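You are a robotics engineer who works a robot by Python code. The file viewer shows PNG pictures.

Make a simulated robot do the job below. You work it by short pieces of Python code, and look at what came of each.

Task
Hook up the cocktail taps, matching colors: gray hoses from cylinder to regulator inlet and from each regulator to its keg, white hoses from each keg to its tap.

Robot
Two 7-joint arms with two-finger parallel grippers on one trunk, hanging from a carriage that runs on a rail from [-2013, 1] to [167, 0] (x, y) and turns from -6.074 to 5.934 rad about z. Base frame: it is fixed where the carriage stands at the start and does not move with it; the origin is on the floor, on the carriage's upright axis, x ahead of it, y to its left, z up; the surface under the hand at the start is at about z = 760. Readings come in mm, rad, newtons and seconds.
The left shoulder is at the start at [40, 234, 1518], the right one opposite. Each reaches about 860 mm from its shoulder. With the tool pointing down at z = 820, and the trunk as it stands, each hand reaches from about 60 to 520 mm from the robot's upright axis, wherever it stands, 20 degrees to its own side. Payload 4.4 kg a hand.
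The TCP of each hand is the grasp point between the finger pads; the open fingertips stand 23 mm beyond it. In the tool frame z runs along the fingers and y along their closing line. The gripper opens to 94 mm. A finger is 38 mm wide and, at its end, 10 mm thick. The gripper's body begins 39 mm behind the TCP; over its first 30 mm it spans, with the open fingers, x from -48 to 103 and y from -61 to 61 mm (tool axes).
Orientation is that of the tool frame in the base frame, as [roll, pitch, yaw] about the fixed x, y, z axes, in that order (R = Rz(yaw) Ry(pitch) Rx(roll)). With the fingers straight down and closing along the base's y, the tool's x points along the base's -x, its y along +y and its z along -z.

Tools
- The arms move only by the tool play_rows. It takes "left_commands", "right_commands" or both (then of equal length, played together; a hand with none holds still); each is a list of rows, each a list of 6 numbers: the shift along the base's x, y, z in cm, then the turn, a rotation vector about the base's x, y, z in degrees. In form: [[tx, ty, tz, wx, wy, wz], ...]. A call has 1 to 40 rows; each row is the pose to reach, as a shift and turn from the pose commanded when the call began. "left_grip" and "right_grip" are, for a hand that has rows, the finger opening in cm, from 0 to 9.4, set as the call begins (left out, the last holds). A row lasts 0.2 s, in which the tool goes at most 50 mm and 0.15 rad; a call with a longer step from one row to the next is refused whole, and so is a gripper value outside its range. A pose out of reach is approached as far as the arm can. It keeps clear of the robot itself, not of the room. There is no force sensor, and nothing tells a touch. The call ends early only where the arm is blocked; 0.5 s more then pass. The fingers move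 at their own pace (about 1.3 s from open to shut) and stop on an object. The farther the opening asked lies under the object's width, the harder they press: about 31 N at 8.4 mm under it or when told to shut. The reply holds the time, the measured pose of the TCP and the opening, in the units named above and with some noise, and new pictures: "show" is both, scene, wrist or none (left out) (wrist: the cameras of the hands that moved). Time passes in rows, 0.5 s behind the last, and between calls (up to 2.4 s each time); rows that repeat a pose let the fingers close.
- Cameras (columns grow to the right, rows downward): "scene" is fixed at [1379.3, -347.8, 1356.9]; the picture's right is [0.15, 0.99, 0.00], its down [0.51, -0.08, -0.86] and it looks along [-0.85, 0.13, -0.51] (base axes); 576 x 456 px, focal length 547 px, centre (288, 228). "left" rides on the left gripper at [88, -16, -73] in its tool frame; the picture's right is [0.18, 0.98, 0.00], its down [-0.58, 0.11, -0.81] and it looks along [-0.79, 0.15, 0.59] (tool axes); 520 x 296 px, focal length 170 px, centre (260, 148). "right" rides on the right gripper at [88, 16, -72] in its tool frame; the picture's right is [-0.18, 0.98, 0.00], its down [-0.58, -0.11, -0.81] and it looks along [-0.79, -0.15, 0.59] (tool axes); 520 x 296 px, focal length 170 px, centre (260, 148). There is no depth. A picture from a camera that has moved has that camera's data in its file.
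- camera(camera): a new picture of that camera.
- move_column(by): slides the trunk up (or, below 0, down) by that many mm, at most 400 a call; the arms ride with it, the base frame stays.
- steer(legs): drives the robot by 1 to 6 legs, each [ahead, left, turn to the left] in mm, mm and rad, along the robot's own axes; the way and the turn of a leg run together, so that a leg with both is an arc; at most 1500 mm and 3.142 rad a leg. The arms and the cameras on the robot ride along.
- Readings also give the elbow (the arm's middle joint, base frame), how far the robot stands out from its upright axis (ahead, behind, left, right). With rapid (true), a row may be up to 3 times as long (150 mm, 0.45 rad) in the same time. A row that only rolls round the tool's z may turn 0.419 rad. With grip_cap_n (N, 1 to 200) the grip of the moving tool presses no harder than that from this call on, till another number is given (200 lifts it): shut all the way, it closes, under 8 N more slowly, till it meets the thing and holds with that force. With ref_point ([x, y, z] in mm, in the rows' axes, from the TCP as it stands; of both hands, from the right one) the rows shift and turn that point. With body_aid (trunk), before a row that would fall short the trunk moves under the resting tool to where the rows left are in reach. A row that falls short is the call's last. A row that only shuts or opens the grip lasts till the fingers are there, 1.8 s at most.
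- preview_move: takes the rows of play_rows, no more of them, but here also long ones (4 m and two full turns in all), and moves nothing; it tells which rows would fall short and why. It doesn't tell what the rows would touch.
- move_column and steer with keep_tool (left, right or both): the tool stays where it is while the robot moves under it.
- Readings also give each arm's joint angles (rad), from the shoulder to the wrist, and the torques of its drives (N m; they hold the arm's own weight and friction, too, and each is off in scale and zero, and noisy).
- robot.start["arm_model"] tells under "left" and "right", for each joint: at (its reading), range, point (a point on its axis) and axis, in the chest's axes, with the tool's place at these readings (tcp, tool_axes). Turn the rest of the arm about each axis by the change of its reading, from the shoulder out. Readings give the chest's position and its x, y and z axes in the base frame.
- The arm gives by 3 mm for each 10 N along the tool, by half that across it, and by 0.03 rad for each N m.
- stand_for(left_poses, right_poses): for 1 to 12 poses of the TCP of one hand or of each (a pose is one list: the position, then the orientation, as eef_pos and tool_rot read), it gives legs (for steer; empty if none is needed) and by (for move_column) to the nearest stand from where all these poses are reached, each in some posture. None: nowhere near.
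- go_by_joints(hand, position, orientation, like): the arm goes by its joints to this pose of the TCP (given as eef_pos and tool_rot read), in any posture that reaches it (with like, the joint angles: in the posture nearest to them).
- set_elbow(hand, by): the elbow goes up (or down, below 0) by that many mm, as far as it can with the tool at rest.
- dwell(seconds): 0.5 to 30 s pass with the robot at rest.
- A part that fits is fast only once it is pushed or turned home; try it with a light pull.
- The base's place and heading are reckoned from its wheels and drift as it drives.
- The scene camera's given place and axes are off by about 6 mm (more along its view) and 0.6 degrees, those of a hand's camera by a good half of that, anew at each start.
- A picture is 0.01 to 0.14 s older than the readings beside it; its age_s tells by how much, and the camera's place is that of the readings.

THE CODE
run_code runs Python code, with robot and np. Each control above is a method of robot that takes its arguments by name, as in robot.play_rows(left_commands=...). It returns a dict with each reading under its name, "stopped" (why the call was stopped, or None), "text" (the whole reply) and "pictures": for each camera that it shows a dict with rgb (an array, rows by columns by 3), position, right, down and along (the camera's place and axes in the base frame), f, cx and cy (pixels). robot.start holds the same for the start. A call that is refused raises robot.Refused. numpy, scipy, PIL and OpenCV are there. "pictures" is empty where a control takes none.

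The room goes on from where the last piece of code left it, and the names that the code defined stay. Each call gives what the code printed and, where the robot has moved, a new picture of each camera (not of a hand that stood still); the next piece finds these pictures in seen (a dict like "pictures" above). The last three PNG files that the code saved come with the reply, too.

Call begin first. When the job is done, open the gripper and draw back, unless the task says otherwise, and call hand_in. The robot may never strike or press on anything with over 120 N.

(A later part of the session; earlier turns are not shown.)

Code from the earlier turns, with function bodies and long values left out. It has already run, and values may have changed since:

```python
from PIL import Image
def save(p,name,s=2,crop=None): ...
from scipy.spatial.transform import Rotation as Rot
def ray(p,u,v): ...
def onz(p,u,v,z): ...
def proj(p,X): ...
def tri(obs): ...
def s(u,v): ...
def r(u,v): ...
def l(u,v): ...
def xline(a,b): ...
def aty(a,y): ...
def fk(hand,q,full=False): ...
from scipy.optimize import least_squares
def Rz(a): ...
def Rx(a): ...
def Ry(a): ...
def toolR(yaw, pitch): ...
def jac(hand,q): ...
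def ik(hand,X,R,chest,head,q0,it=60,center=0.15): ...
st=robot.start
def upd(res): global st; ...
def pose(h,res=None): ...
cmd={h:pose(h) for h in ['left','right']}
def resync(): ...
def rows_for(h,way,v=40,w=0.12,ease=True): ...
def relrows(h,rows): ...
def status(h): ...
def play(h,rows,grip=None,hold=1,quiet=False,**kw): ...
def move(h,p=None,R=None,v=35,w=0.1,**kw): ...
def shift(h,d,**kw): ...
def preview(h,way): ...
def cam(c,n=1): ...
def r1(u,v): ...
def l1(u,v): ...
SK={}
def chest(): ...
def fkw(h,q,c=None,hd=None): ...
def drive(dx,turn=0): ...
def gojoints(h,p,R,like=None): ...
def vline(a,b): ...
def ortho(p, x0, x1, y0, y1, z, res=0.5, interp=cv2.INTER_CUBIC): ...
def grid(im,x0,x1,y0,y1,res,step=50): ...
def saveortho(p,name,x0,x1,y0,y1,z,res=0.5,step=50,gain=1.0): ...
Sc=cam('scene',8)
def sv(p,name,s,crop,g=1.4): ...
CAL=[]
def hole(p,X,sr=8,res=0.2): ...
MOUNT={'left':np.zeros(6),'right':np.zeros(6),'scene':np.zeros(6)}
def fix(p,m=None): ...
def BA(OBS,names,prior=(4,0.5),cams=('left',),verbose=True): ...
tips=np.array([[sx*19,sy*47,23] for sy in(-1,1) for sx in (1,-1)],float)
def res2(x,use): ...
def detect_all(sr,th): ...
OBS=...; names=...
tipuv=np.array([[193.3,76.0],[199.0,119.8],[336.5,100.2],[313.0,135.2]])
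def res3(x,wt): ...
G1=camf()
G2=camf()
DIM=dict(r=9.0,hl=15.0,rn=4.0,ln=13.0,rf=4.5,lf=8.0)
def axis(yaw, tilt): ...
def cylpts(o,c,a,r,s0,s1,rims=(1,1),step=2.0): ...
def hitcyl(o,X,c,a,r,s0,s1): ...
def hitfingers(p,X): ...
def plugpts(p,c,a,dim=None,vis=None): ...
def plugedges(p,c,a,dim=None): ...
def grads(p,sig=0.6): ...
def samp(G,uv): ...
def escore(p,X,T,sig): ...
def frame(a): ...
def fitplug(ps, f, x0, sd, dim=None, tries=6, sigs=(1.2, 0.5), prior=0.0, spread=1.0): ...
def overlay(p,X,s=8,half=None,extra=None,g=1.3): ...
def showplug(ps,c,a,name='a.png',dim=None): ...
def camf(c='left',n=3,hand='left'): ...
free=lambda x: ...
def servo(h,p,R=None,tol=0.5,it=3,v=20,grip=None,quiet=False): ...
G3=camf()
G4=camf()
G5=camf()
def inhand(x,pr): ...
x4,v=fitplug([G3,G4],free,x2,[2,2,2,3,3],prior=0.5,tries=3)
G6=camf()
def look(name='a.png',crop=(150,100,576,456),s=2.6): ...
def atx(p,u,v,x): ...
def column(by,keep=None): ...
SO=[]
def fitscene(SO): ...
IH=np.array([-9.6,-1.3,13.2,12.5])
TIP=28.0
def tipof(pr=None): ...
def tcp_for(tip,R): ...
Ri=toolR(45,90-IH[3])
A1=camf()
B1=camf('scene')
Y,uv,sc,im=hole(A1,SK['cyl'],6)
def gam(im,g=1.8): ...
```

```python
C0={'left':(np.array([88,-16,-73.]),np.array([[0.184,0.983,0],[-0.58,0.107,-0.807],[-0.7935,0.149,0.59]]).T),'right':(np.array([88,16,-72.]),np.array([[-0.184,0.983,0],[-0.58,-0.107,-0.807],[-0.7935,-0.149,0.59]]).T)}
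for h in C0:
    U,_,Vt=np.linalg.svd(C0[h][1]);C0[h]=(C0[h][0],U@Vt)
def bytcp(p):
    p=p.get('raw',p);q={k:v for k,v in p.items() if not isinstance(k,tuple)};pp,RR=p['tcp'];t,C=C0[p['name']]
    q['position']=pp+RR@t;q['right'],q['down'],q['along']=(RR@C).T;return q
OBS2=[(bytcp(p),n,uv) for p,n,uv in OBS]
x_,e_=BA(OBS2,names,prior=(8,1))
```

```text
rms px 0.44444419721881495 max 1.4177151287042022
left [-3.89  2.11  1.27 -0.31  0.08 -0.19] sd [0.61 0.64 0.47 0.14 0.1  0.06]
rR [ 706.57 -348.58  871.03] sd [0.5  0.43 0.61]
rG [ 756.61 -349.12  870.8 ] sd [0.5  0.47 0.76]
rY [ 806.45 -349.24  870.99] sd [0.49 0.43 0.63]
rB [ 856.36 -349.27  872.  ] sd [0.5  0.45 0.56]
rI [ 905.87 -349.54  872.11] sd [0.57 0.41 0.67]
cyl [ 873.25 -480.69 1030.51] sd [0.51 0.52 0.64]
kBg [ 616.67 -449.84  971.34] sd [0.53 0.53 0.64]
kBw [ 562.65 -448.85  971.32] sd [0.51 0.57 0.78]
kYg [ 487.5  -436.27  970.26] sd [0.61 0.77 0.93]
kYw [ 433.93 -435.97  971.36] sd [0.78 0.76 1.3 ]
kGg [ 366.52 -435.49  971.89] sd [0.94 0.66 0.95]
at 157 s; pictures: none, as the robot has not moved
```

```python
def camtcp(p):
    p=p.get('raw',p);t,C=C0[p['name']];Cw=np.array([p['right'],p['down'],p['along']]).T;RR=Cw@C.T
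    return p['position']-RR@t
print('stale',st['left_eef_pos'],camtcp(A1))
for i in range(3):
    upd(robot.dwell(seconds=1));p=cam('left');print(st['time'],st['left_eef_pos'],camtcp(p),fkw('left',st['left_joint angles'])[0])
for d in ([0,0,15],[-15,15,0],[0,0,-15]):
    r_=shift('left',d,v=8,hold=1,quiet=True,show='wrist');p0_=r_['pictures']['left'];p0_['name']='left'
    p=cam('left');print('cmd',cmd['left'][0],'rd',r_['left_eef_pos'],'cam0',camtcp(p0_),'cam1',camtcp(p),'fk',fkw('left',st['left_joint angles'])[0])
    upd(robot.dwell(seconds=1.5));p=cam('left');print('   later',st['left_eef_pos'],camtcp(p))
```

```text
stale [840.3, -448.1, 1091.2] [ 841.19 -449.3  1090.42]
158.5 [840.4, -447.9, 1091.1] [ 841.39 -449.13 1090.31] [ 840.94 -447.11 1091.2 ]
159.5 [840.4, -448.0, 1091.2] [ 841.29 -449.13 1090.41] [ 840.94 -447.11 1091.2 ]
160.5 [840.4, -448.0, 1091.1] [ 841.29 -449.13 1090.31] [ 840.94 -447.11 1091.2 ]
cmd [ 839.59 -448.57 1107.69] rd [840.5, -449.2, 1106.8] cam0 [ 840.96 -448.99 1105.5 ] cam1 [ 840.96 -448.99 1105.5 ] fk [ 840.85 -447.61 1106.58]
   later [840.6, -449.2, 1106.8] [ 841.1  -449.14 1105.53]
cmd [ 824.59 -433.57 1107.69] rd [826.2, -433.2, 1106.0] cam0 [ 825.01 -432.26 1106.04] cam1 [ 825.11 -432.36 1106.04] fk [ 824.09 -431.19 1107.31]
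   later [826.7, -433.1, 1106.0] [ 825.47 -432.25 1106.04]
cmd [ 824.59 -433.57 1092.69] rd [824.4, -432.6, 1092.2] cam0 [ 826.76 -433.52 1089.79] cam1 [ 826.76 -433.52 1089.79] fk [ 824.6  -431.07 1091.99]
   later [824.4, -432.8, 1092.3] [ 826.74 -433.65 1089.89]
at 168 s; pictures: scene, left
```

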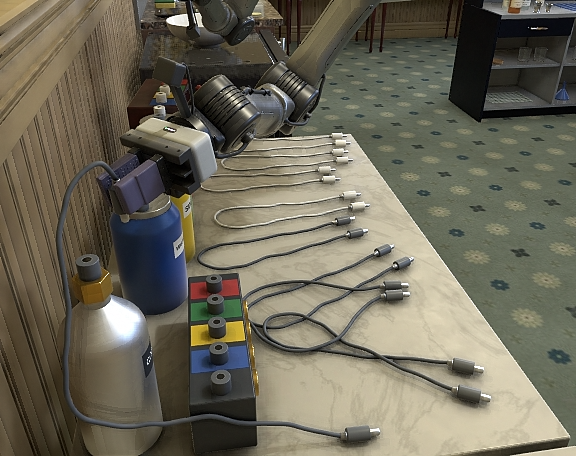

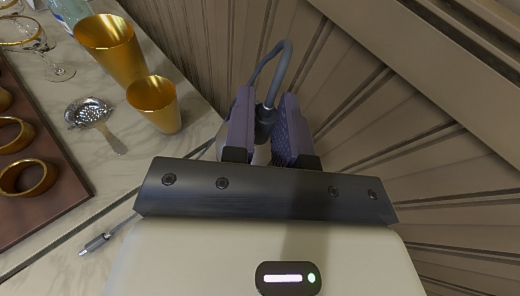

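```python
CP=[([720,-290,950],0,60),([800,-300,940],0,75),([860,-280,950],10,75),([820,-250,990],20,85),([760,-330,1000],-10,50),([720,-270,920],10,90),([800,-270,920],-15,70),([840,-340,1090],0,75),([872,-410,1085],0,75),([850,-430,1090],20,60),([880,-420,1110],-10,55),([760,-380,1100],0,60),([620,-380,1080],0,75),([600,-380,1030],0,75),([560,-400,1040],20,55),([620,-390,1050],-20,55),([520,-370,1030],0,75),([480,-360,1060],-10,60),([620,-280,1060],0,60)]
for c_,(p_,yw,pt) in zip(CAL,CP): c_['cmd']=(np.array(p_,float),toolR(yw,pt))
def campose(p):
    t,C=C0[p['name']];Cw=np.array([p['right'],p['down'],p['along']]).T;U,_,Vt=np.linalg.svd(Cw);RR=U@Vt@C.T
    return p['position']-RR@t,RR
def blend(p,w):
    p=p.get('raw',p);ps=[p['cmd'],p['tcp'],campose(p)];w=np.array(w,float)/sum(w)
    pp=sum(a*b[0] for a,b in zip(w,ps));RR=Rot.from_matrix([b[1] for b in ps]).mean(weights=w).as_matrix()
    q={k:v for k,v in p.items() if not isinstance(k,tuple)};t,C=C0[p['name']]
    q['position']=pp+RR@t;q['right'],q['down'],q['along']=(RR@C).T;q['est']=(pp,RR);return q
import io,contextlib
for w in [(1,0,0),(0,1,1),(1,1,1),(3,1,1)]:
    O2=[(blend(p,w),n,uv) for p,n,uv in OBS]
    with contextlib.redirect_stdout(io.StringIO()): x_,e_=BA(O2,names,prior=(8,1))
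    print(w,np.sqrt((e_**2).mean()),x_[:6]);print(x_[6:].reshape(-1,3).T)
dd=np.array([np.r_[c_['tcp'][0]-c_['cmd'][0],campose(c_)[0]-c_['cmd'][0]] for c_ in CAL]);print(dd.mean(0),dd.std(0));print(np.corrcoef(dd.T)[:3,3:].diagonal())
```

```text
(1, 0, 0) 0.6569447881790075 [-7.83  2.92  1.63 -0.33  0.54  0.56]
[[ 705.97  755.01  805.64  855.93  905.65  873.72  617.    563.03  488.43  434.48  366.72]
 [-348.6  -350.32 -350.59 -352.72 -353.01 -481.13 -449.77 -448.11 -433.46 -432.55 -431.83]
 [ 872.06  870.19  872.29  870.25  870.64 1027.8   971.02  971.29  972.06  971.78  971.8 ]]
(0, 1, 1) 0.3138934884284929 [-3.49  2.67  1.92 -0.18  0.14 -0.1 ]
[[ 706.02  755.92  805.5   855.58  905.4   872.95  615.89  562.42  487.5   433.85  366.79]
 [-349.47 -349.52 -350.16 -350.19 -350.58 -481.12 -449.69 -448.25 -436.1  -435.91 -435.64]
 [ 870.36  870.69  870.23  871.11  871.18 1029.48  971.66  972.25  970.76  970.97  971.56]]
(1, 1, 1) 0.31802120086384916 [-5.14  2.82  1.65 -0.2   0.33  0.12]
[[ 705.98  755.72  805.58  855.84  905.46  873.2   616.35  562.69  487.88  434.2   366.79]
 [-349.22 -349.95 -350.47 -351.12 -351.35 -480.99 -449.71 -448.37 -435.26 -434.66 -434.37]
 [ 871.06  870.56  870.95  871.05  871.07 1029.19  971.64  971.94  971.32  971.6   972.01]]
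(3, 1, 1) 0.4274473009284849 [-6.28  2.82  1.47 -0.25  0.43  0.29]
[[ 706.01  755.47  805.63  855.96  905.58  873.47  616.66  562.85  488.16  434.37  366.87]
 [-349.01 -350.16 -350.57 -351.81 -352.05 -481.07 -449.72 -448.36 -434.52 -433.8  -433.35]
 [ 871.7   870.48  871.7   870.85  870.96 1028.75  971.58  971.74  971.82  971.94  972.21]]
[ 1.37  0.51 -0.82  1.85 -0.59 -1.85] [1.18 1.42 1.08 1.12 1.42 0.88]
[0.75 0.83 0.66]
at 168 s; pictures: none, as the robot has not moved
```

```python
def reblend(p,m=None):
    p=p.get('raw',p)
    if 'est' not in p:
        p.setdefault('cmd',p['tcp']);w=p['hand'][1] if 'hand' in p else 94
        p=blend(p,(0,1,1));p['hand']=(p['est'],w)
    return fix(p,m)
OBS=[(reblend(p)['raw'],n,uv) for p,n,uv in OBS]
CAL=[reblend(c_)['raw'] for c_ in CAL];p0,R0=CAL[6]['est']
def res3(x,wt):
    Xs=x[6:].reshape(-1,3);out=[]
    for p,n,uv in OBS: out+=list((proj(fix(p,x[:6]),Xs[names.index(n)])-uv)/0.55)
    out+=list((proj(fix(CAL[6],x[:6]),p0+tips@R0.T)-tipuv).ravel()*wt)
    return np.array(out+list(x[:3]/6)+list(x[3:6]/0.5))
so=least_squares(res3,np.r_[MOUNT['left'],np.concatenate([SK[n] for n in names])],args=(1.0,))
print(np.sqrt((so.fun[:2*len(OBS)]**2).mean())*.55,so.x[:6],so.fun[2*len(OBS):][:8]);print(so.x[6:].reshape(-1,3).T)
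MOUNT['left']=so.x[:6].copy()
for i,n in enumerate(names): SK[n]=so.x[6+3*i:9+3*i].copy()
MOUNT['scene']=fitscene(SO)
EST={}
def camf(c='left',n=3,hand='left'):
    if c=='scene':
        p=cam(c,n)
        if hand in EST: p['hand']=(EST[hand],st[hand+'_grip_width'])
        return fix(p)
    p=cam(c,n);p['hand']=(None,st[c+'_grip_width']);p=reblend(p);EST[c]=p['est'];return p
G1,G2,G3,G4,G5,G6,A1=[reblend(p) for p in (G1,G2,G3,G4,G5,G6,A1)]
x4,v=fitplug([G3,G4],free,x4,[2,2,2,3,3],prior=0.2,tries=3);print(x4,v)
pr=G4['est'];print('tool frame',pr[1].T@(x4[:3]-pr[0]))
B1=fix(B1);B1['hand']=A1['hand']
def fitin(ps,x0,sd=(1,1,1,2),prior=1,tries=3):
    # all pictures are put in the tool frame of their own estimate
    qs=[]
    for p in ps:
        pp,RR=p['hand'][0];q=dict(p);q['position']=RR.T@(p['position']-pp)
        for k in('right','down','along'): q[k]=RR.T@p[k]
        q['hand']=((np.zeros(3),np.eye(3)),p['hand'][1]);qs.append(q)
    f=lambda x:inhand(x,(np.zeros(3),np.eye(3)))
    x,v=fitplug(qs,f,x0,sd,prior=prior,tries=tries,spread=0.6);showplug(qs,*f(x));return x,v
print(fitin([G5,G6,A1],list(pr[1].T@(x4[:3]-pr[0]))+[x4[4]]))
```

```text
0.307724699201149 [-3.47  2.61  2.28 -0.22  0.15 -0.12] [ 1.42  0.2   1.39  0.31 -1.14 -0.58 -1.09 -0.65]
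[[ 705.95  755.86  805.41  855.52  905.16  872.89  615.82  562.35  487.66  434.07  367.14]
 [-349.5  -349.49 -350.17 -350.35 -350.56 -481.07 -449.58 -448.52 -435.64 -435.56 -435.48]
 [ 870.1   870.49  869.96  870.68  870.9  1029.16  971.25  971.42  970.73  970.75  971.37]]
[-4.14  4.12 -1.22  0.27  0.71  0.04] [[-0.31  0.06 -0.1   0.04  0.26 -0.27  0.16  0.27 -0.07]
 [ 0.52  0.24  0.25 -0.16 -0.55  0.35 -0.54 -0.37  0.27]]
[688.05  16.3  773.13  23.47  11.57] -4.974069309006359
tool frame [-6.86  0.84 13.61]
(array([-7.65, -0.49, 14.5 ,  9.26]), np.float64(-3.79382135775983))
at 168 s; pictures: a.png
```

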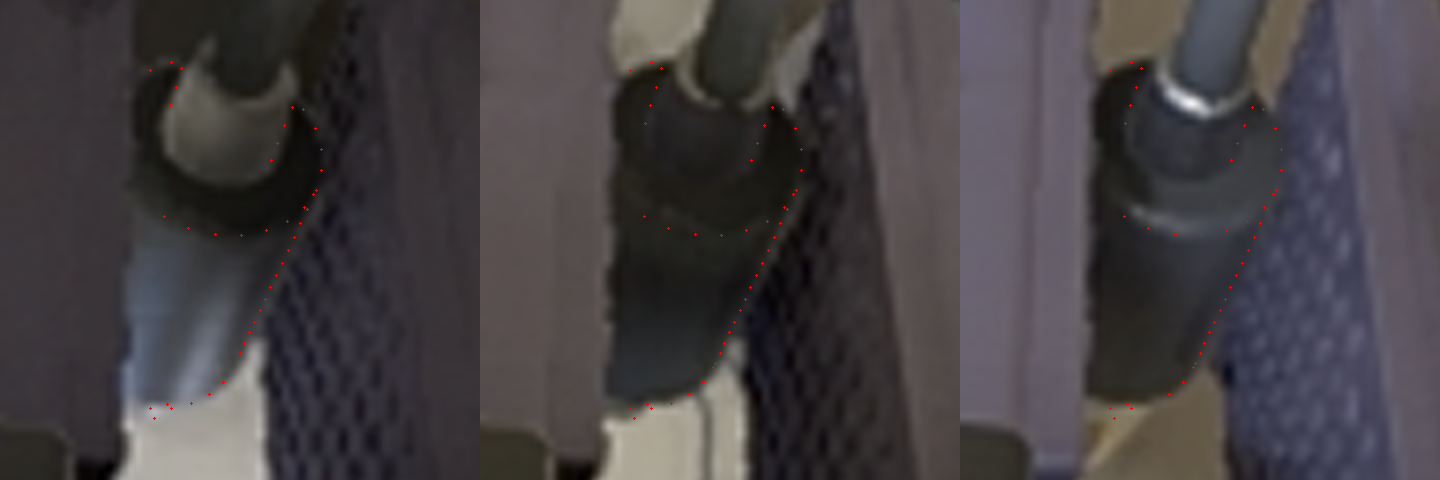

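```python
def est(h='left'):
    p=cam(h,1);p['cmd']=p['tcp'];EST[h]=blend(p,(0,1,1))['est'];return EST[h]
def goto(p,R=None,h='left',v=10,it=2,tol=0.8,grip=None,quiet=False):
    p=np.array(p,float);R=cmd[h][1] if R is None else R
    off=cmd[h][0]-est(h)[0]
    if np.linalg.norm(off)>6: off=0*off
    move(h,p+off,R,v=v,hold=2,quiet=True,grip=grip)
    for i in range(it):
        e=p-est(h)[0]
        if np.abs(e).max()<tol: break
        if np.abs(e).max()>8: print('BIG ERR',e);break
        move(h,cmd[h][0]+0.8*e,None,hold=2,quiet=True)
    pe,Re=est(h)
    if not quiet: print('goto',h,'at',pe,'miss',pe-p,'rot',np.degrees(Rot.from_matrix(Re@R.T).as_rotvec()),'grip',st[h+'_grip_width'],'q',st[h+'_joint angles'])
def circ(X,r,n=24): 
    t=np.linspace(0,2*np.pi,n,endpoint=False);return np.array(X)+r*np.stack([np.cos(t),np.sin(t),0*t],1)
def check(Sx,name='a.png',n=3,half=(34,24)):
    A=camf('left',n);B=camf('scene',n);c_,a_=inhand(IH,EST['left'])
    ex=np.vstack([circ(Sx,11),circ(Sx,4.5,12)])
    ims=[]
    for p,hf in zip((A,B),half):
        E=plugedges(p,c_,a_)[0]
        ims.append(overlay(p,np.vstack([E,[Sx]*(len(E)//2)]),half=hf,extra=ex,g=1.5))
    Image.fromarray(np.hstack(ims)).resize((1440,720),Image.BICUBIC).save(name)
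    print('tip-socket (model)',c_+a_*TIP-Sx,'axis',a_)
    return A,B
IH=np.array([-7.2,-0.5,14.0,11.0]);Ri=toolR(45,90-IH[3])
move('left',tcp_for(SK['cyl']+[-10,10,22],Ri),Ri,v=10,quiet=True)
goto(tcp_for(SK['cyl']+[0,0,8],Ri),Ri,v=5)
A2,B2=check(SK['cyl'])
```

```text
goto left at [ 864.09 -471.82 1073.31] miss [ 0.3   0.86 -1.59] rot [-0.1   0.19  0.13] grip 17.3 q [0.654, -0.079, 0.836, 1.384, 0.168, -0.522, 2.452]
tip-socket (model) [0.2  0.81 6.4 ] axis [-0. -0. -1.]
at 172 s; pictures: scene, left, a.png
```

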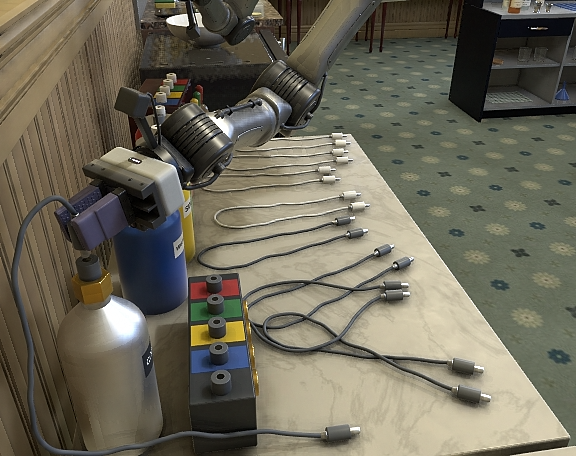

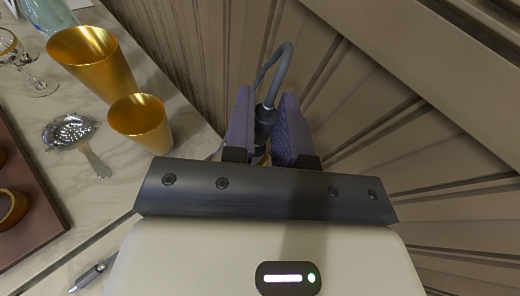

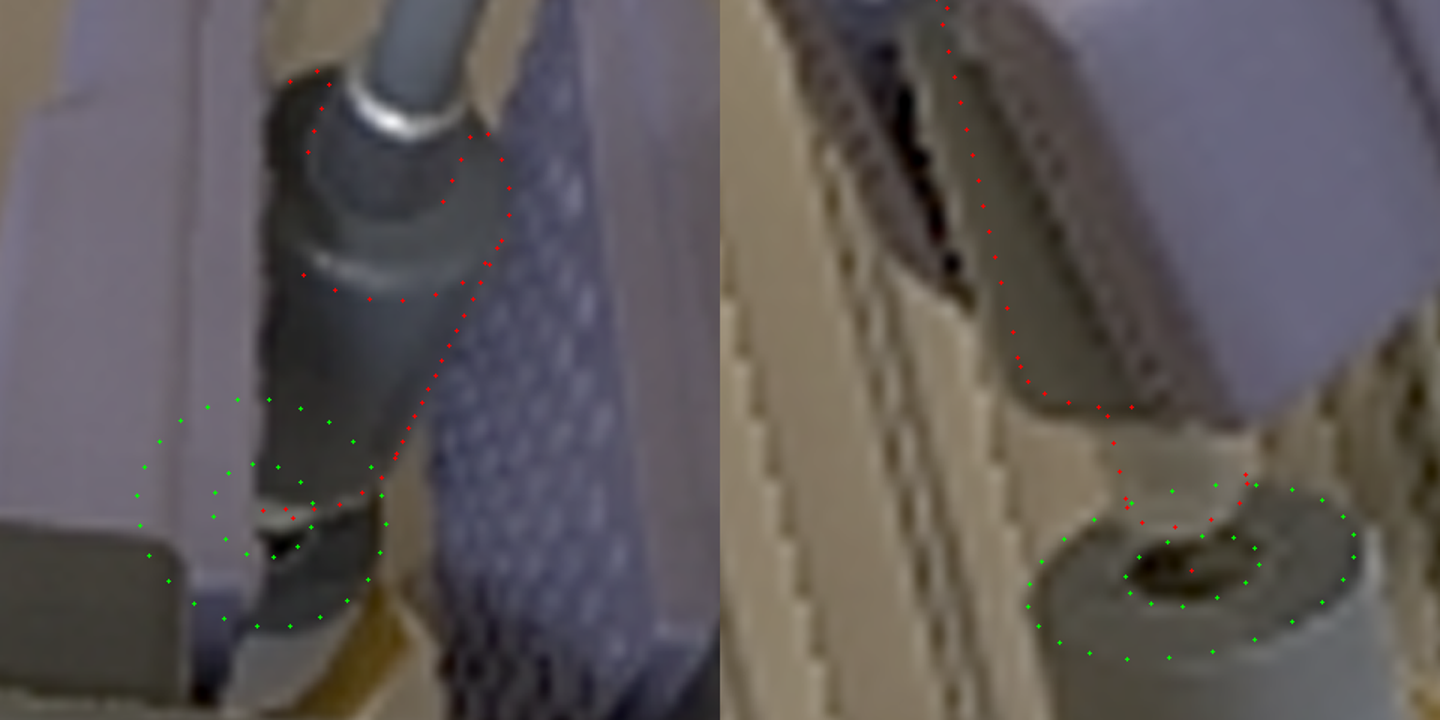

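```python
def force(h,dtau):
    q=st[h+'_joint angles'];X,Rt,J,pts=jac(h,q);Rh=Rz(chest()[1])
    Jv=J[:3]/1000;W=np.diag([1,1,1.5,1.5,4,4,4.])
    F=np.linalg.lstsq(W@Jv.T,W@np.array(dtau),rcond=None)[0]
    return Rh@F   # force that the hand exerts
def stepz(dz,Sx,tau0,h='left',v=1.5,d=None):
    shift(h,[0,0,dz] if d is None else d,v=v,hold=1,quiet=True)
    c_,a_=inhand(IH,est(h));tip=c_+a_*TIP-Sx
    F=force(h,np.array(st[h+'_joint torques'])-tau0)
    print('tip',tip,'lag',EST[h][0]-cmd[h][0],'F',F.round(0),'grip',st[h+'_grip_width'])
    return tip,F
shift('left',[0,0,-2.5],v=1.5,quiet=True);tau0=np.array(st['left_joint torques'])
for i in range(4):
    tip,F=stepz(-2.5,SK['cyl'],tau0)
    if F[2]<-15: break
A3,B3=check(SK['cyl'])
```

```text
tip [-0.93 -0.84  2.44] lag [ 0.22 -0.54 -1.66] F [0. 0. 0.] grip 17.3
tip [-0.37  0.8   0.06] lag [ 0.81  1.13 -1.54] F [-4.  4.  1.] grip 17.3
tip [ 0.93  0.71 -1.6 ] lag [ 2.06  0.94 -0.69] F [-0. -0. -3.] grip 17.3
tip [-0.1   0.42 -3.86] lag [ 0.99  0.71 -0.47] F [ 1. -2. -5.] grip 17.3
tip-socket (model) [-0.1   0.42 -3.86] axis [-0. -0. -1.]
at 176 s; pictures: scene, left, a.png
```

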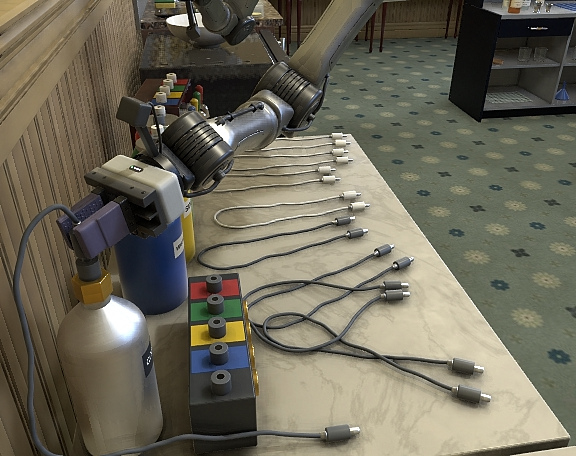

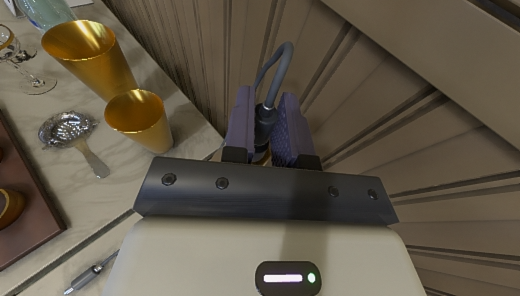

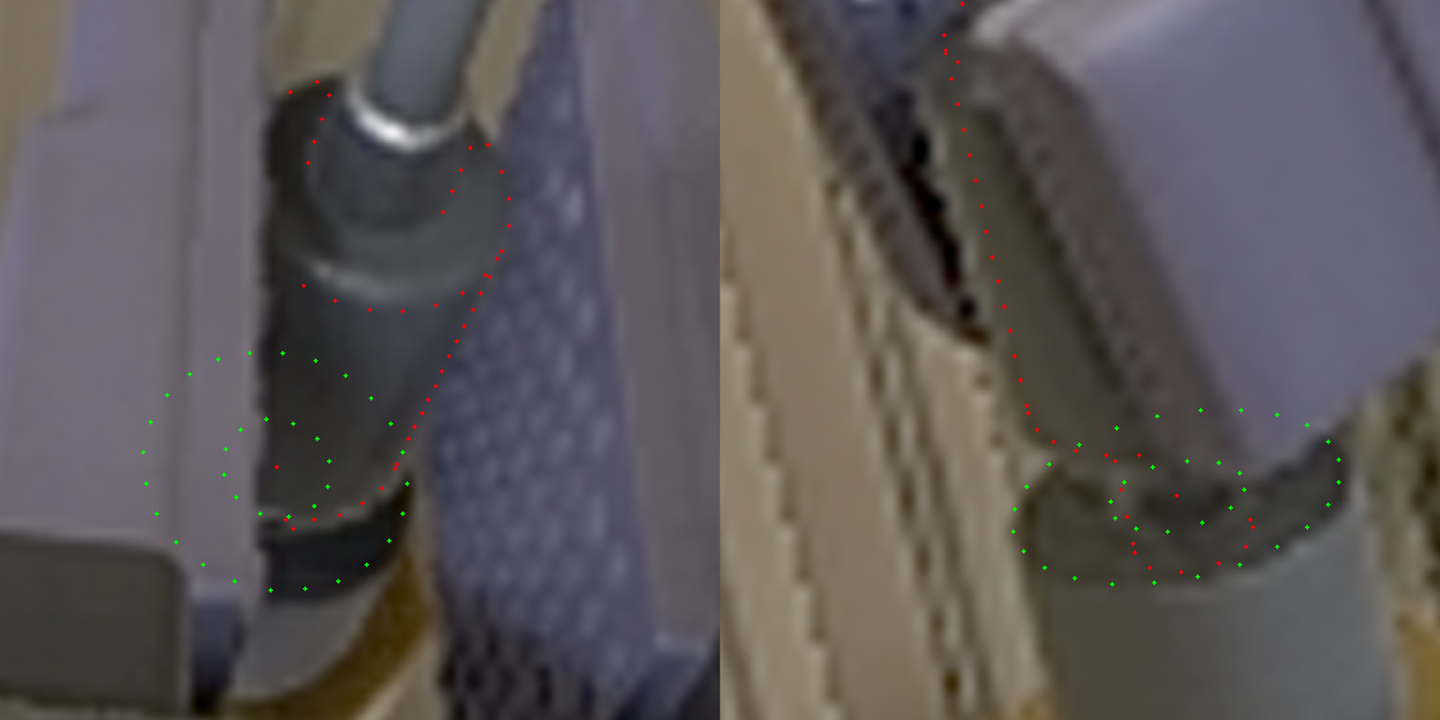

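```python
for i in range(8):
    tip,F=stepz(-2,SK['cyl'],tau0)
    if F[2]<-22 or tip[2]<-15: break
A4,B4=check(SK['cyl'])
```

```text
tip [ 0.09  0.64 -5.66] lag [ 1.12  0.91 -0.28] F [-2.  0. -4.] grip 17.3
tip [ 0.23  1.06 -6.32] lag [1.22 1.33 1.05] F [ 2. -2. -6.] grip 17.3
tip [-0.57  0.83 -6.76] lag [0.43 1.14 2.6 ] F [ 2. -3. -8.] grip 17.3
tip [ 0.1   0.27 -7.13] lag [1.04 0.68 4.19] F [  1.  -2. -11.] grip 17.3
tip [ 0.44  0.6  -8.68] lag [1.29 1.13 4.6 ] F [  1.  -2. -12.] grip 17.3
tip [ -0.23   0.19 -12.05] lag [0.75 0.78 3.24] F [  3.  -1. -11.] grip 17.3
tip [  0.15   0.62 -11.79] lag [0.93 1.2  5.46] F [  2.  -2. -14.] grip 17.3
tip [  0.14   0.34 -11.84] lag [0.8  1.01 7.36] F [  1.  -1. -17.] grip 17.3
tip-socket (model) [  0.14   0.34 -11.84] axis [ 0.01 -0.01 -1.  ]
at 182 s; pictures: scene, left, a.png
```

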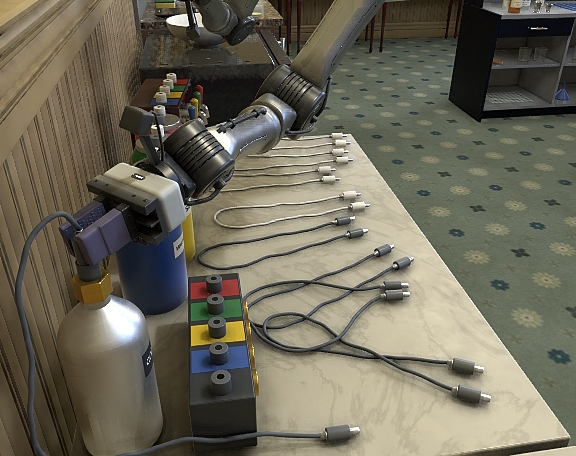

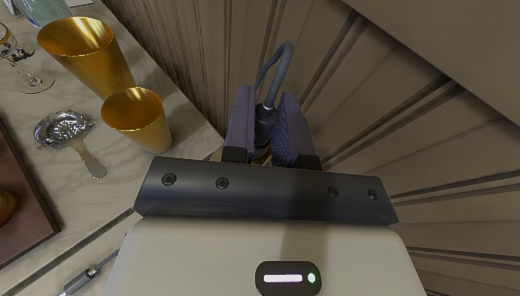

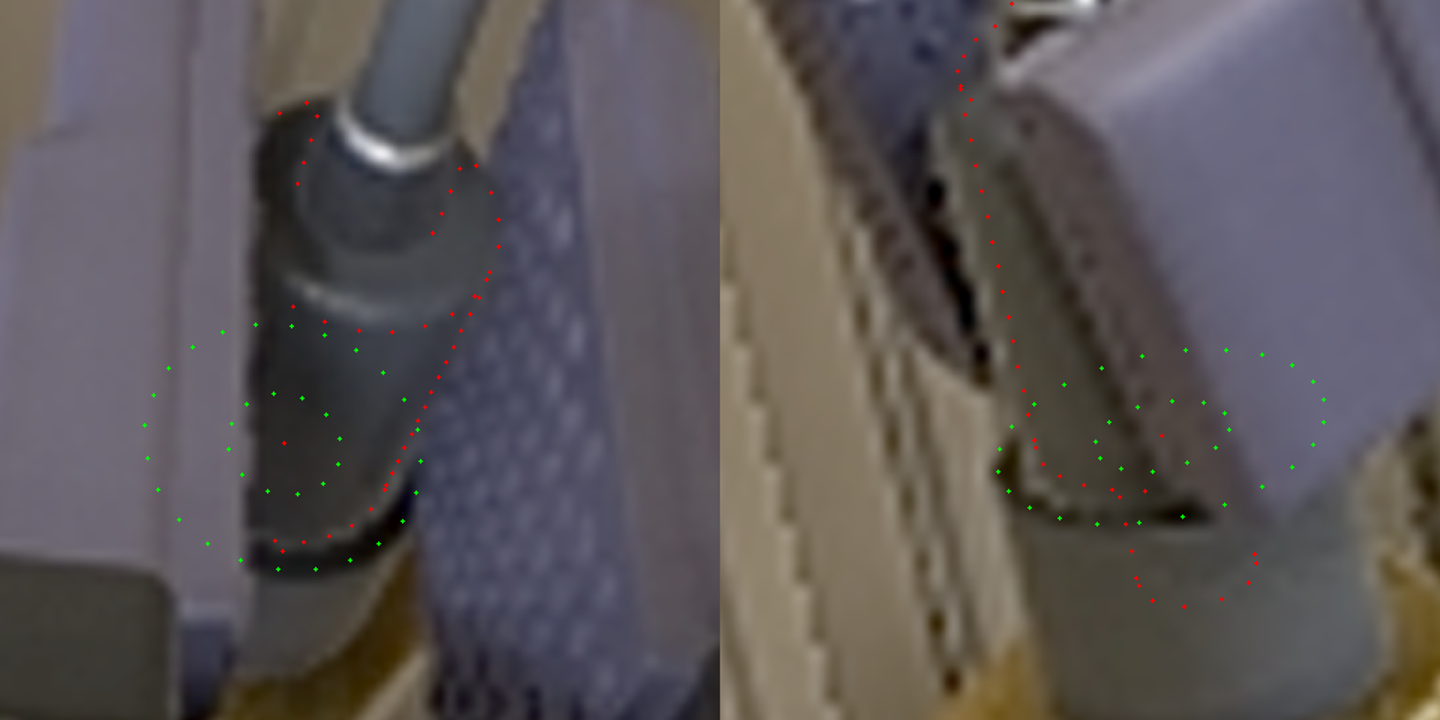

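```python
tip,F=stepz(-2,SK['cyl'],tau0)
print('back')
tip,F=stepz(7,SK['cyl'],tau0,v=3)
for i in range(5):
    tip,F=stepz(2,SK['cyl'],tau0)
    if tip[2]>-10 or (EST['left'][0]-cmd['left'][0])[2]<-5: break
```

```text
tip [  0.39  -0.41 -12.26] lag [0.96 0.36 8.89] F [  2.  -2. -21.] grip 17.3
back
tip [  0.64   0.27 -12.17] lag [1.45 0.76 2.11] F [-4.  1. -5.] grip 17.3
tip [ -0.15   0.35 -12.12] lag [0.67 0.82 0.16] F [-2. -1. -4.] grip 17.3
tip [ -0.11   0.69 -11.63] lag [ 0.86  0.98 -1.27] F [-1. -2. -1.] grip 17.3
tip [  0.17   0.41 -12.19] lag [ 1.28  0.63 -3.78] F [ 0. -3.  2.] grip 17.3
tip [ -0.76   0.2  -11.79] lag [ 0.44  0.33 -5.34] F [-1. -1.  6.] grip 17.3
at 186 s; pictures: scene
```

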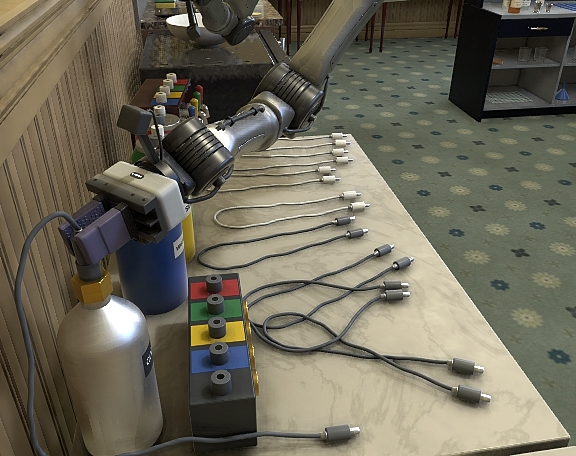

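```python
tip,F=stepz(-5,SK['cyl'],tau0,v=3)
play('left',[cmd['left']],grip=34,hold=4,quiet=True)
def back(d=60,up=5,h='left'):
    z=cmd[h][1][:,2].copy();z[2]=0;z/=np.linalg.norm(z);shift(h,-z*d+[0,0,up],v=10,quiet=True)
back(60)
A5=camf();B5=camf('scene');sv(A5,'a.png',6,(190,20,350,170));sv(B5,'b.png',7,(20,190,160,330))
```

```text
tip [ -0.48   0.89 -12.23] lag [ 0.57  1.15 -0.84] F [-4.  1. -1.] grip 17.3
at 191 s; pictures: scene, left, a.png, b.png
```

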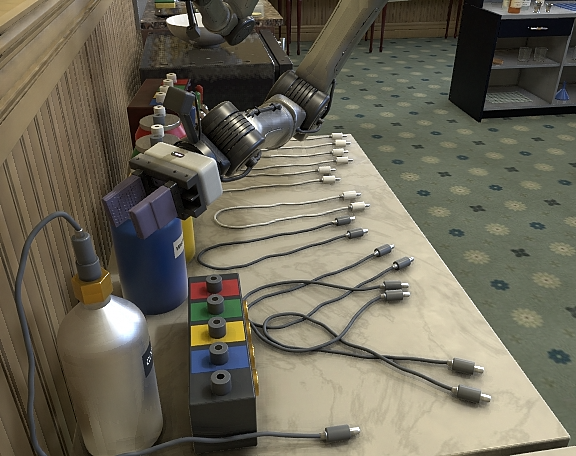

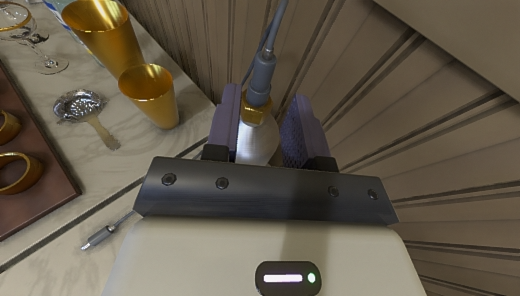

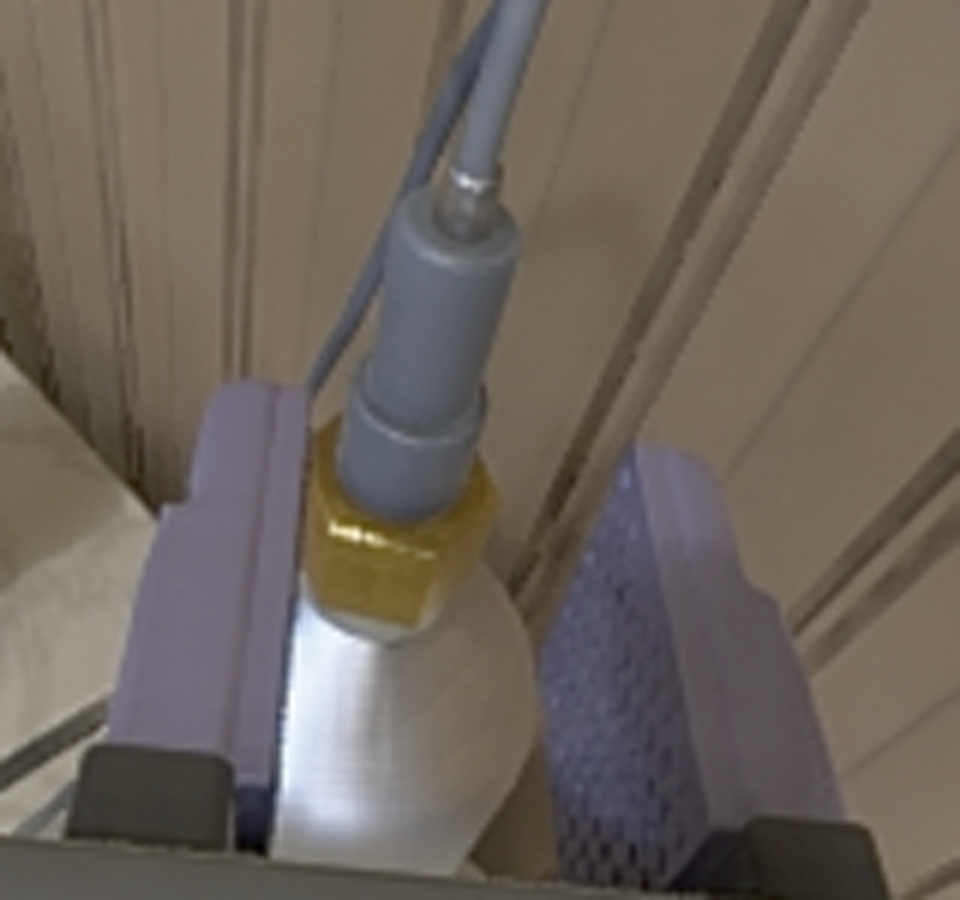

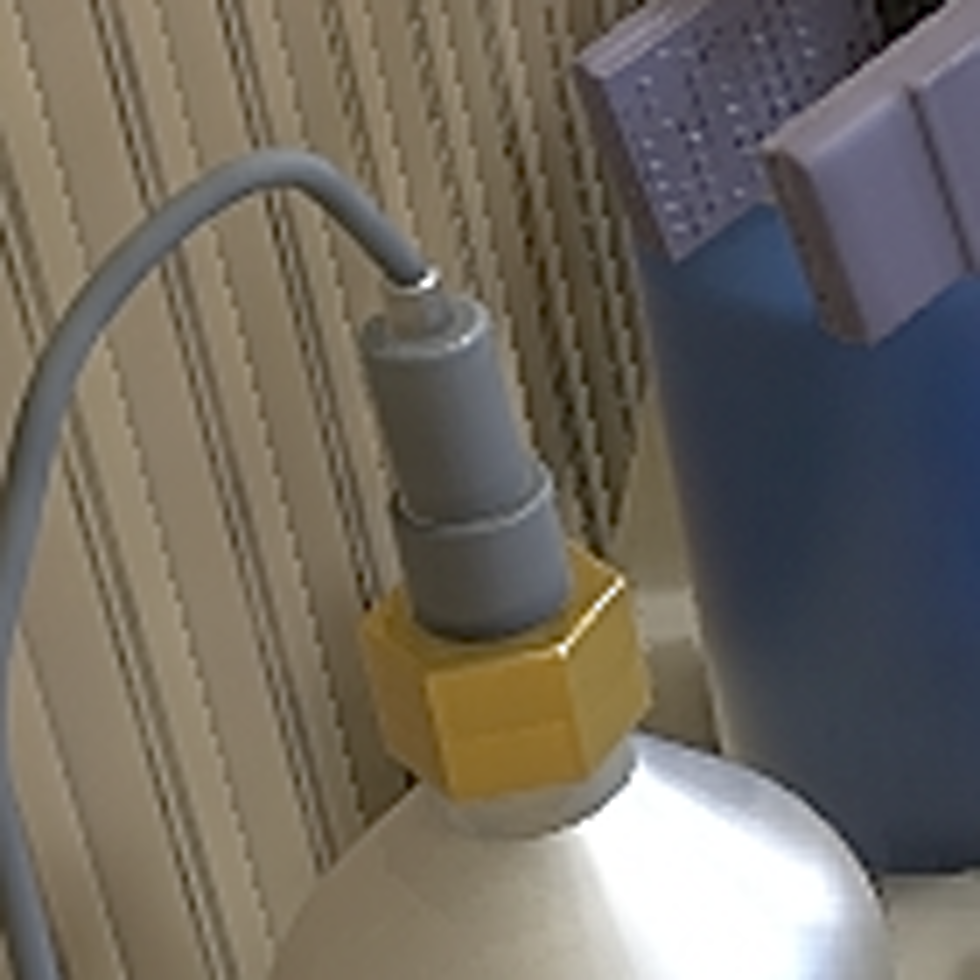

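```python
move('left',[830,-300,1080],toolR(25,65),v=20,quiet=True)
move('left',[850,-200,1050],toolR(10,45),v=20,quiet=True)
column(-80)
move('left',[905,-215,880],toolR(0,40),v=15,grip=60,hold=3)
G1=camf();Bs=camf('scene')
saveortho(G1,'a.png',820,1000,-340,-140,769,0.25,20,1.3);sv(G1,'b.png',3,(0,0,520,200))
print(onz(Bs,339,433,769))
for p in CAL[4:7:2]:
    print(p['est'][0])
Image.fromarray(grid(ortho(fix(CAL[4]),660,960,-420,-280,851,0.25),660,960,-420,-280,0.25,20)).save('c.png')
```

```text
chest [163.4, 0.8, 1268.3]
left at [ 904.8 -214.8  879.3] err [-0.2  0.2 -0.7] rot err [ 0.06 -0.29  0.06] grip 60.5 q [0.192, 0.464, 0.829, 1.344, 0.796, -1.513, 2.028] elb [605.4, 7.9, 955.9] chest z 1268.3
[ 928.15 -206.29  769.  ]
[ 763.42 -329.37  999.73]
[ 802.69 -270.1   918.26]
at 198 s; pictures: scene, right, left, a.png, b.png, c.png
```

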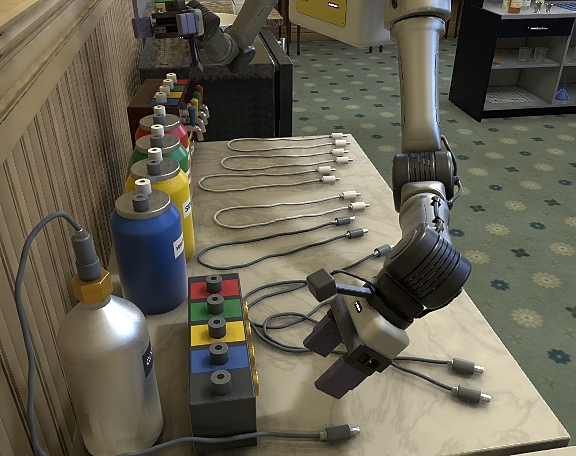

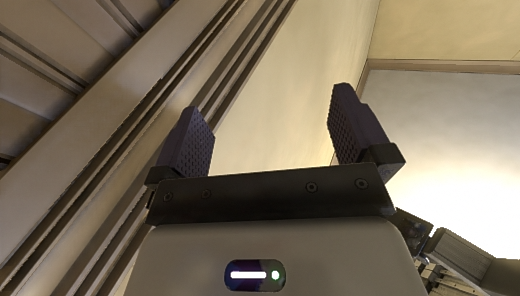

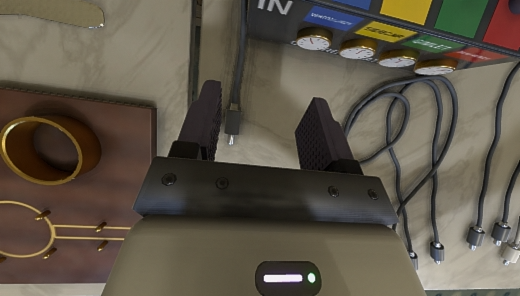

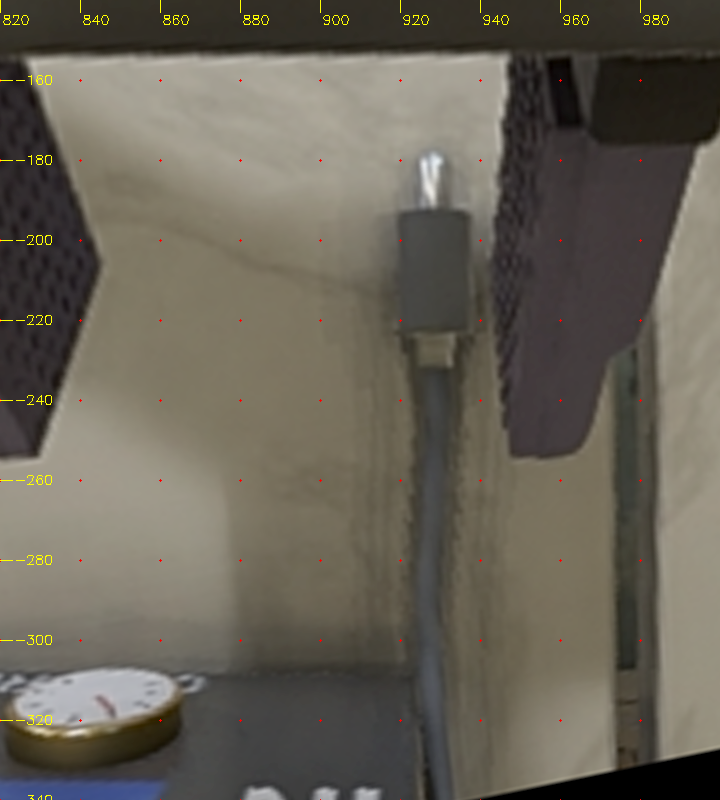

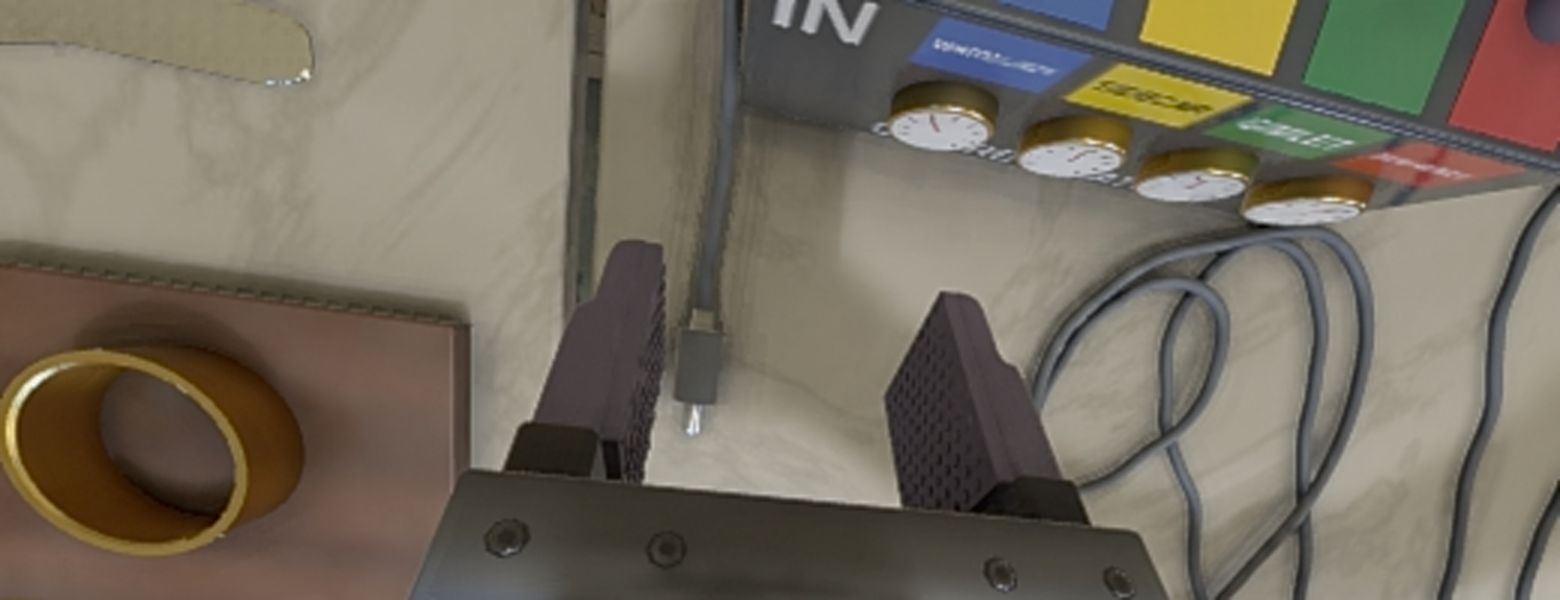

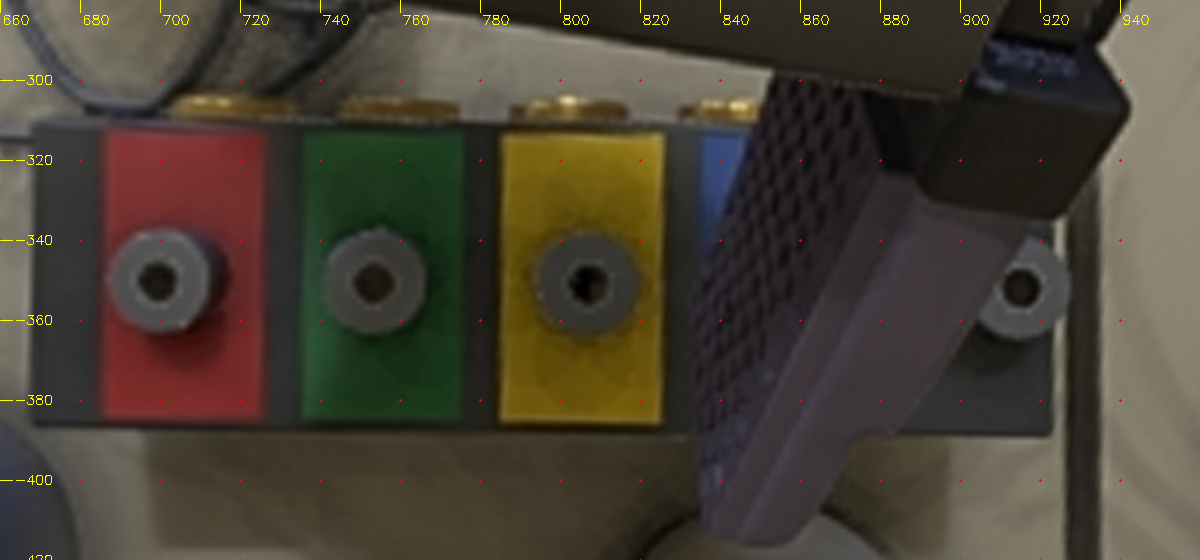

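```python
DIM.update(r=9.0,rn=4.2)
def aim(x0,G1,pitch=0,z=812,open_=34,off=8):
    global PL,GS
    x0=np.array(x0,float)
    xx,v=fitplug([G1],free,x0,[2,2,0.5,4,2],prior=1,tries=4)
    g=xx[:3]-off*axis(xx[3],0);g[2]=z
    move('left',g+[0,0,25],toolR(xx[3],pitch),v=15,grip=open_,quiet=True)
    goto(g,None,v=8,it=0,quiet=True)
    G2=camf();GS=[G1,G2]
    PL,v=fitplug(GS,free,xx,[1.5,1.5,1,3,4],prior=0.5,tries=4);print('plug',PL,round(v,2),'q',st['left_joint angles'])
    showplug(GS,*free(PL))
    sv(G2,'b.png',4,(140,0,400,180))
def grab(pitch=0,z=785.2,off=8):
    global IH,PL,GS
    g=PL[:3]-off*axis(PL[3],0);g[2]=z
    goto(g+[0,0,9],toolR(PL[3],pitch),v=6,it=1,quiet=True)
    shift('left',[0,0,z-est()[0][2]],v=3,hold=2,quiet=True)
    G4=camf()
    x4,v=fitplug([GS[-1],G4],free,PL,[1.5,1.5,1,3,3],prior=0.5,tries=2)
    x5,v=fitplug([G4],free,x4,[1,1,0.5,2,1],prior=2,tries=1)
    pr=G4['est'];c_,a_=free(x5);ct=pr[1].T@(c_-pr[0]);at=pr[1].T@a_;tl=np.degrees(np.arctan2(at[2],-at[0]))
    print('at',pr[0],'plug before closing, tool frame',ct,'tilt',round(tl,1),'skew',round(np.degrees(np.arcsin(at[1])),1))
    play('left',[cmd['left']],grip=0,hold=5,quiet=True)
    G5=camf();print('grip',st['left_grip_width'])
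    shift('left',[0,0,25],v=6,quiet=True);G6=camf()
    IH,v=fitin([G5,G6],[ct[0],-0.5,ct[2],tl],sd=(0.7,0.5,0.7,1.2),prior=2,tries=2);print('IH',IH,round(v,2))
    GS=[G4,G5,G6]
aim([928.3,-207.5,769.5,1,2],G1)
```

```text
plug [ 929.49 -208.85  770.21    0.76    3.22] -4.37 q [0.398, 0.62, 0.394, 0.916, 0.349, -1.562, 2.178]
at 201 s; pictures: scene, left, a.png, b.png
```

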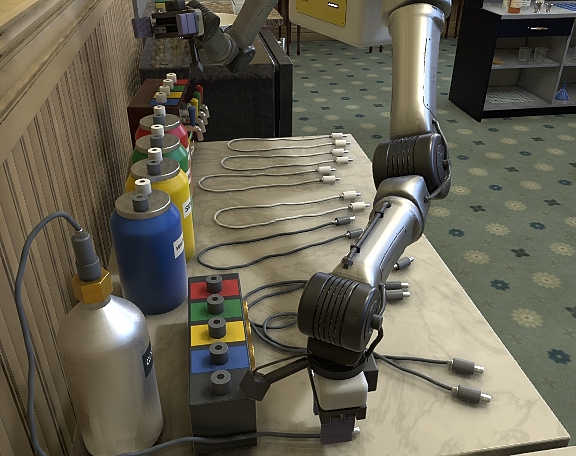

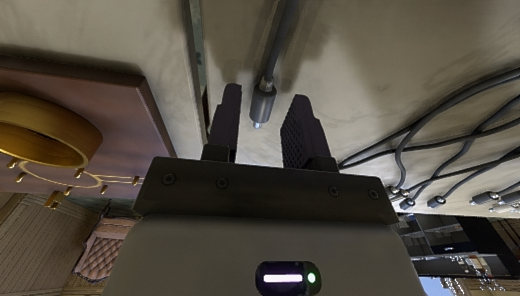

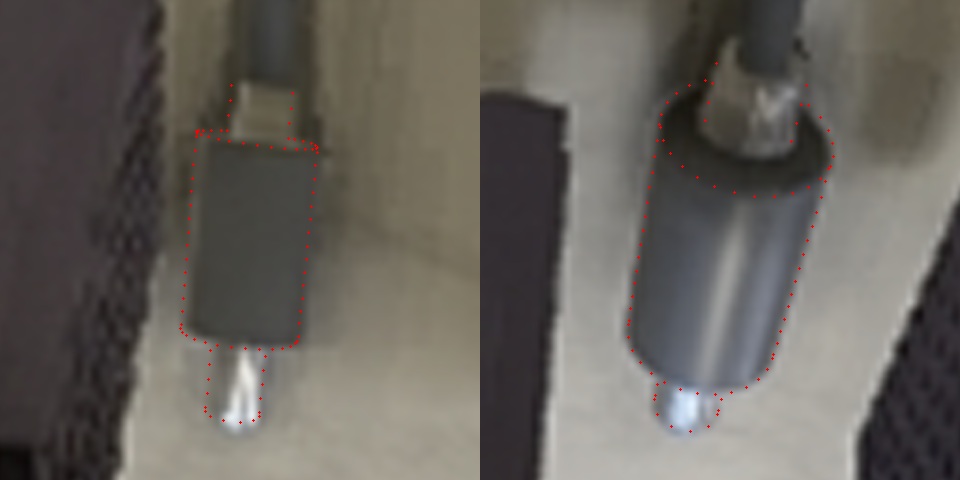

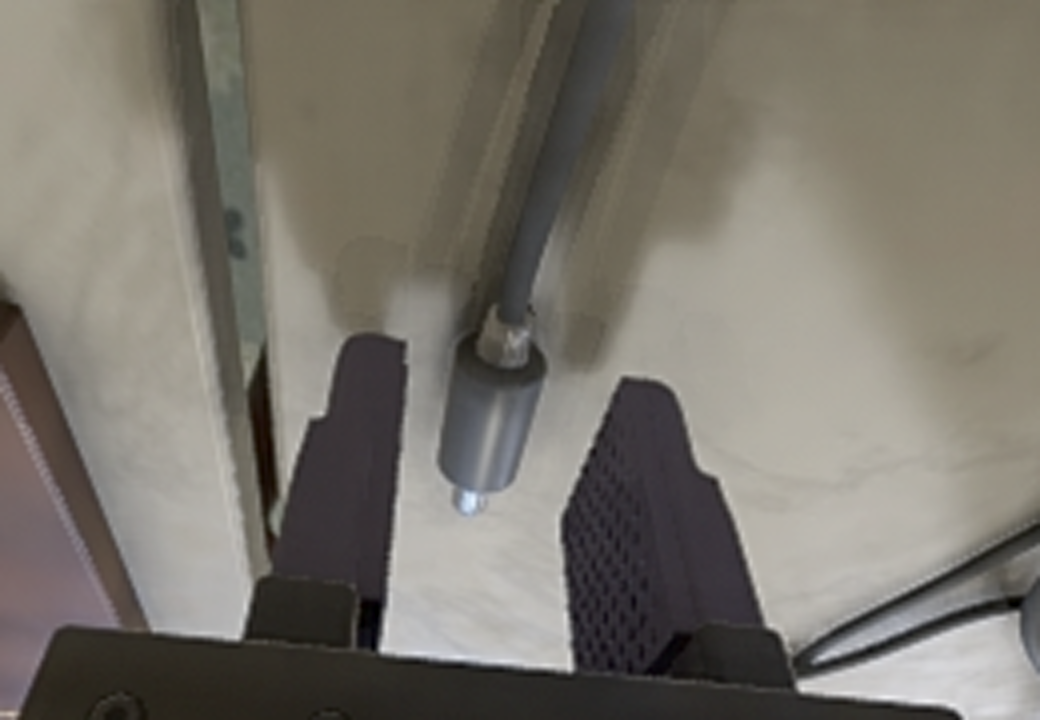

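```python
DIM.update(ln=14.0,rn=4.0,r=8.9);TIP=29.0
grab()
```

```text
at [ 930.65 -215.18  786.4 ] plug before closing, tool frame [-6.91  1.16 16.62] tilt 3.3 skew 0.4
grip 17.4
IH [-6.38 -0.21 16.3   2.53] -3.76
at 208 s; pictures: scene, left, a.png
```

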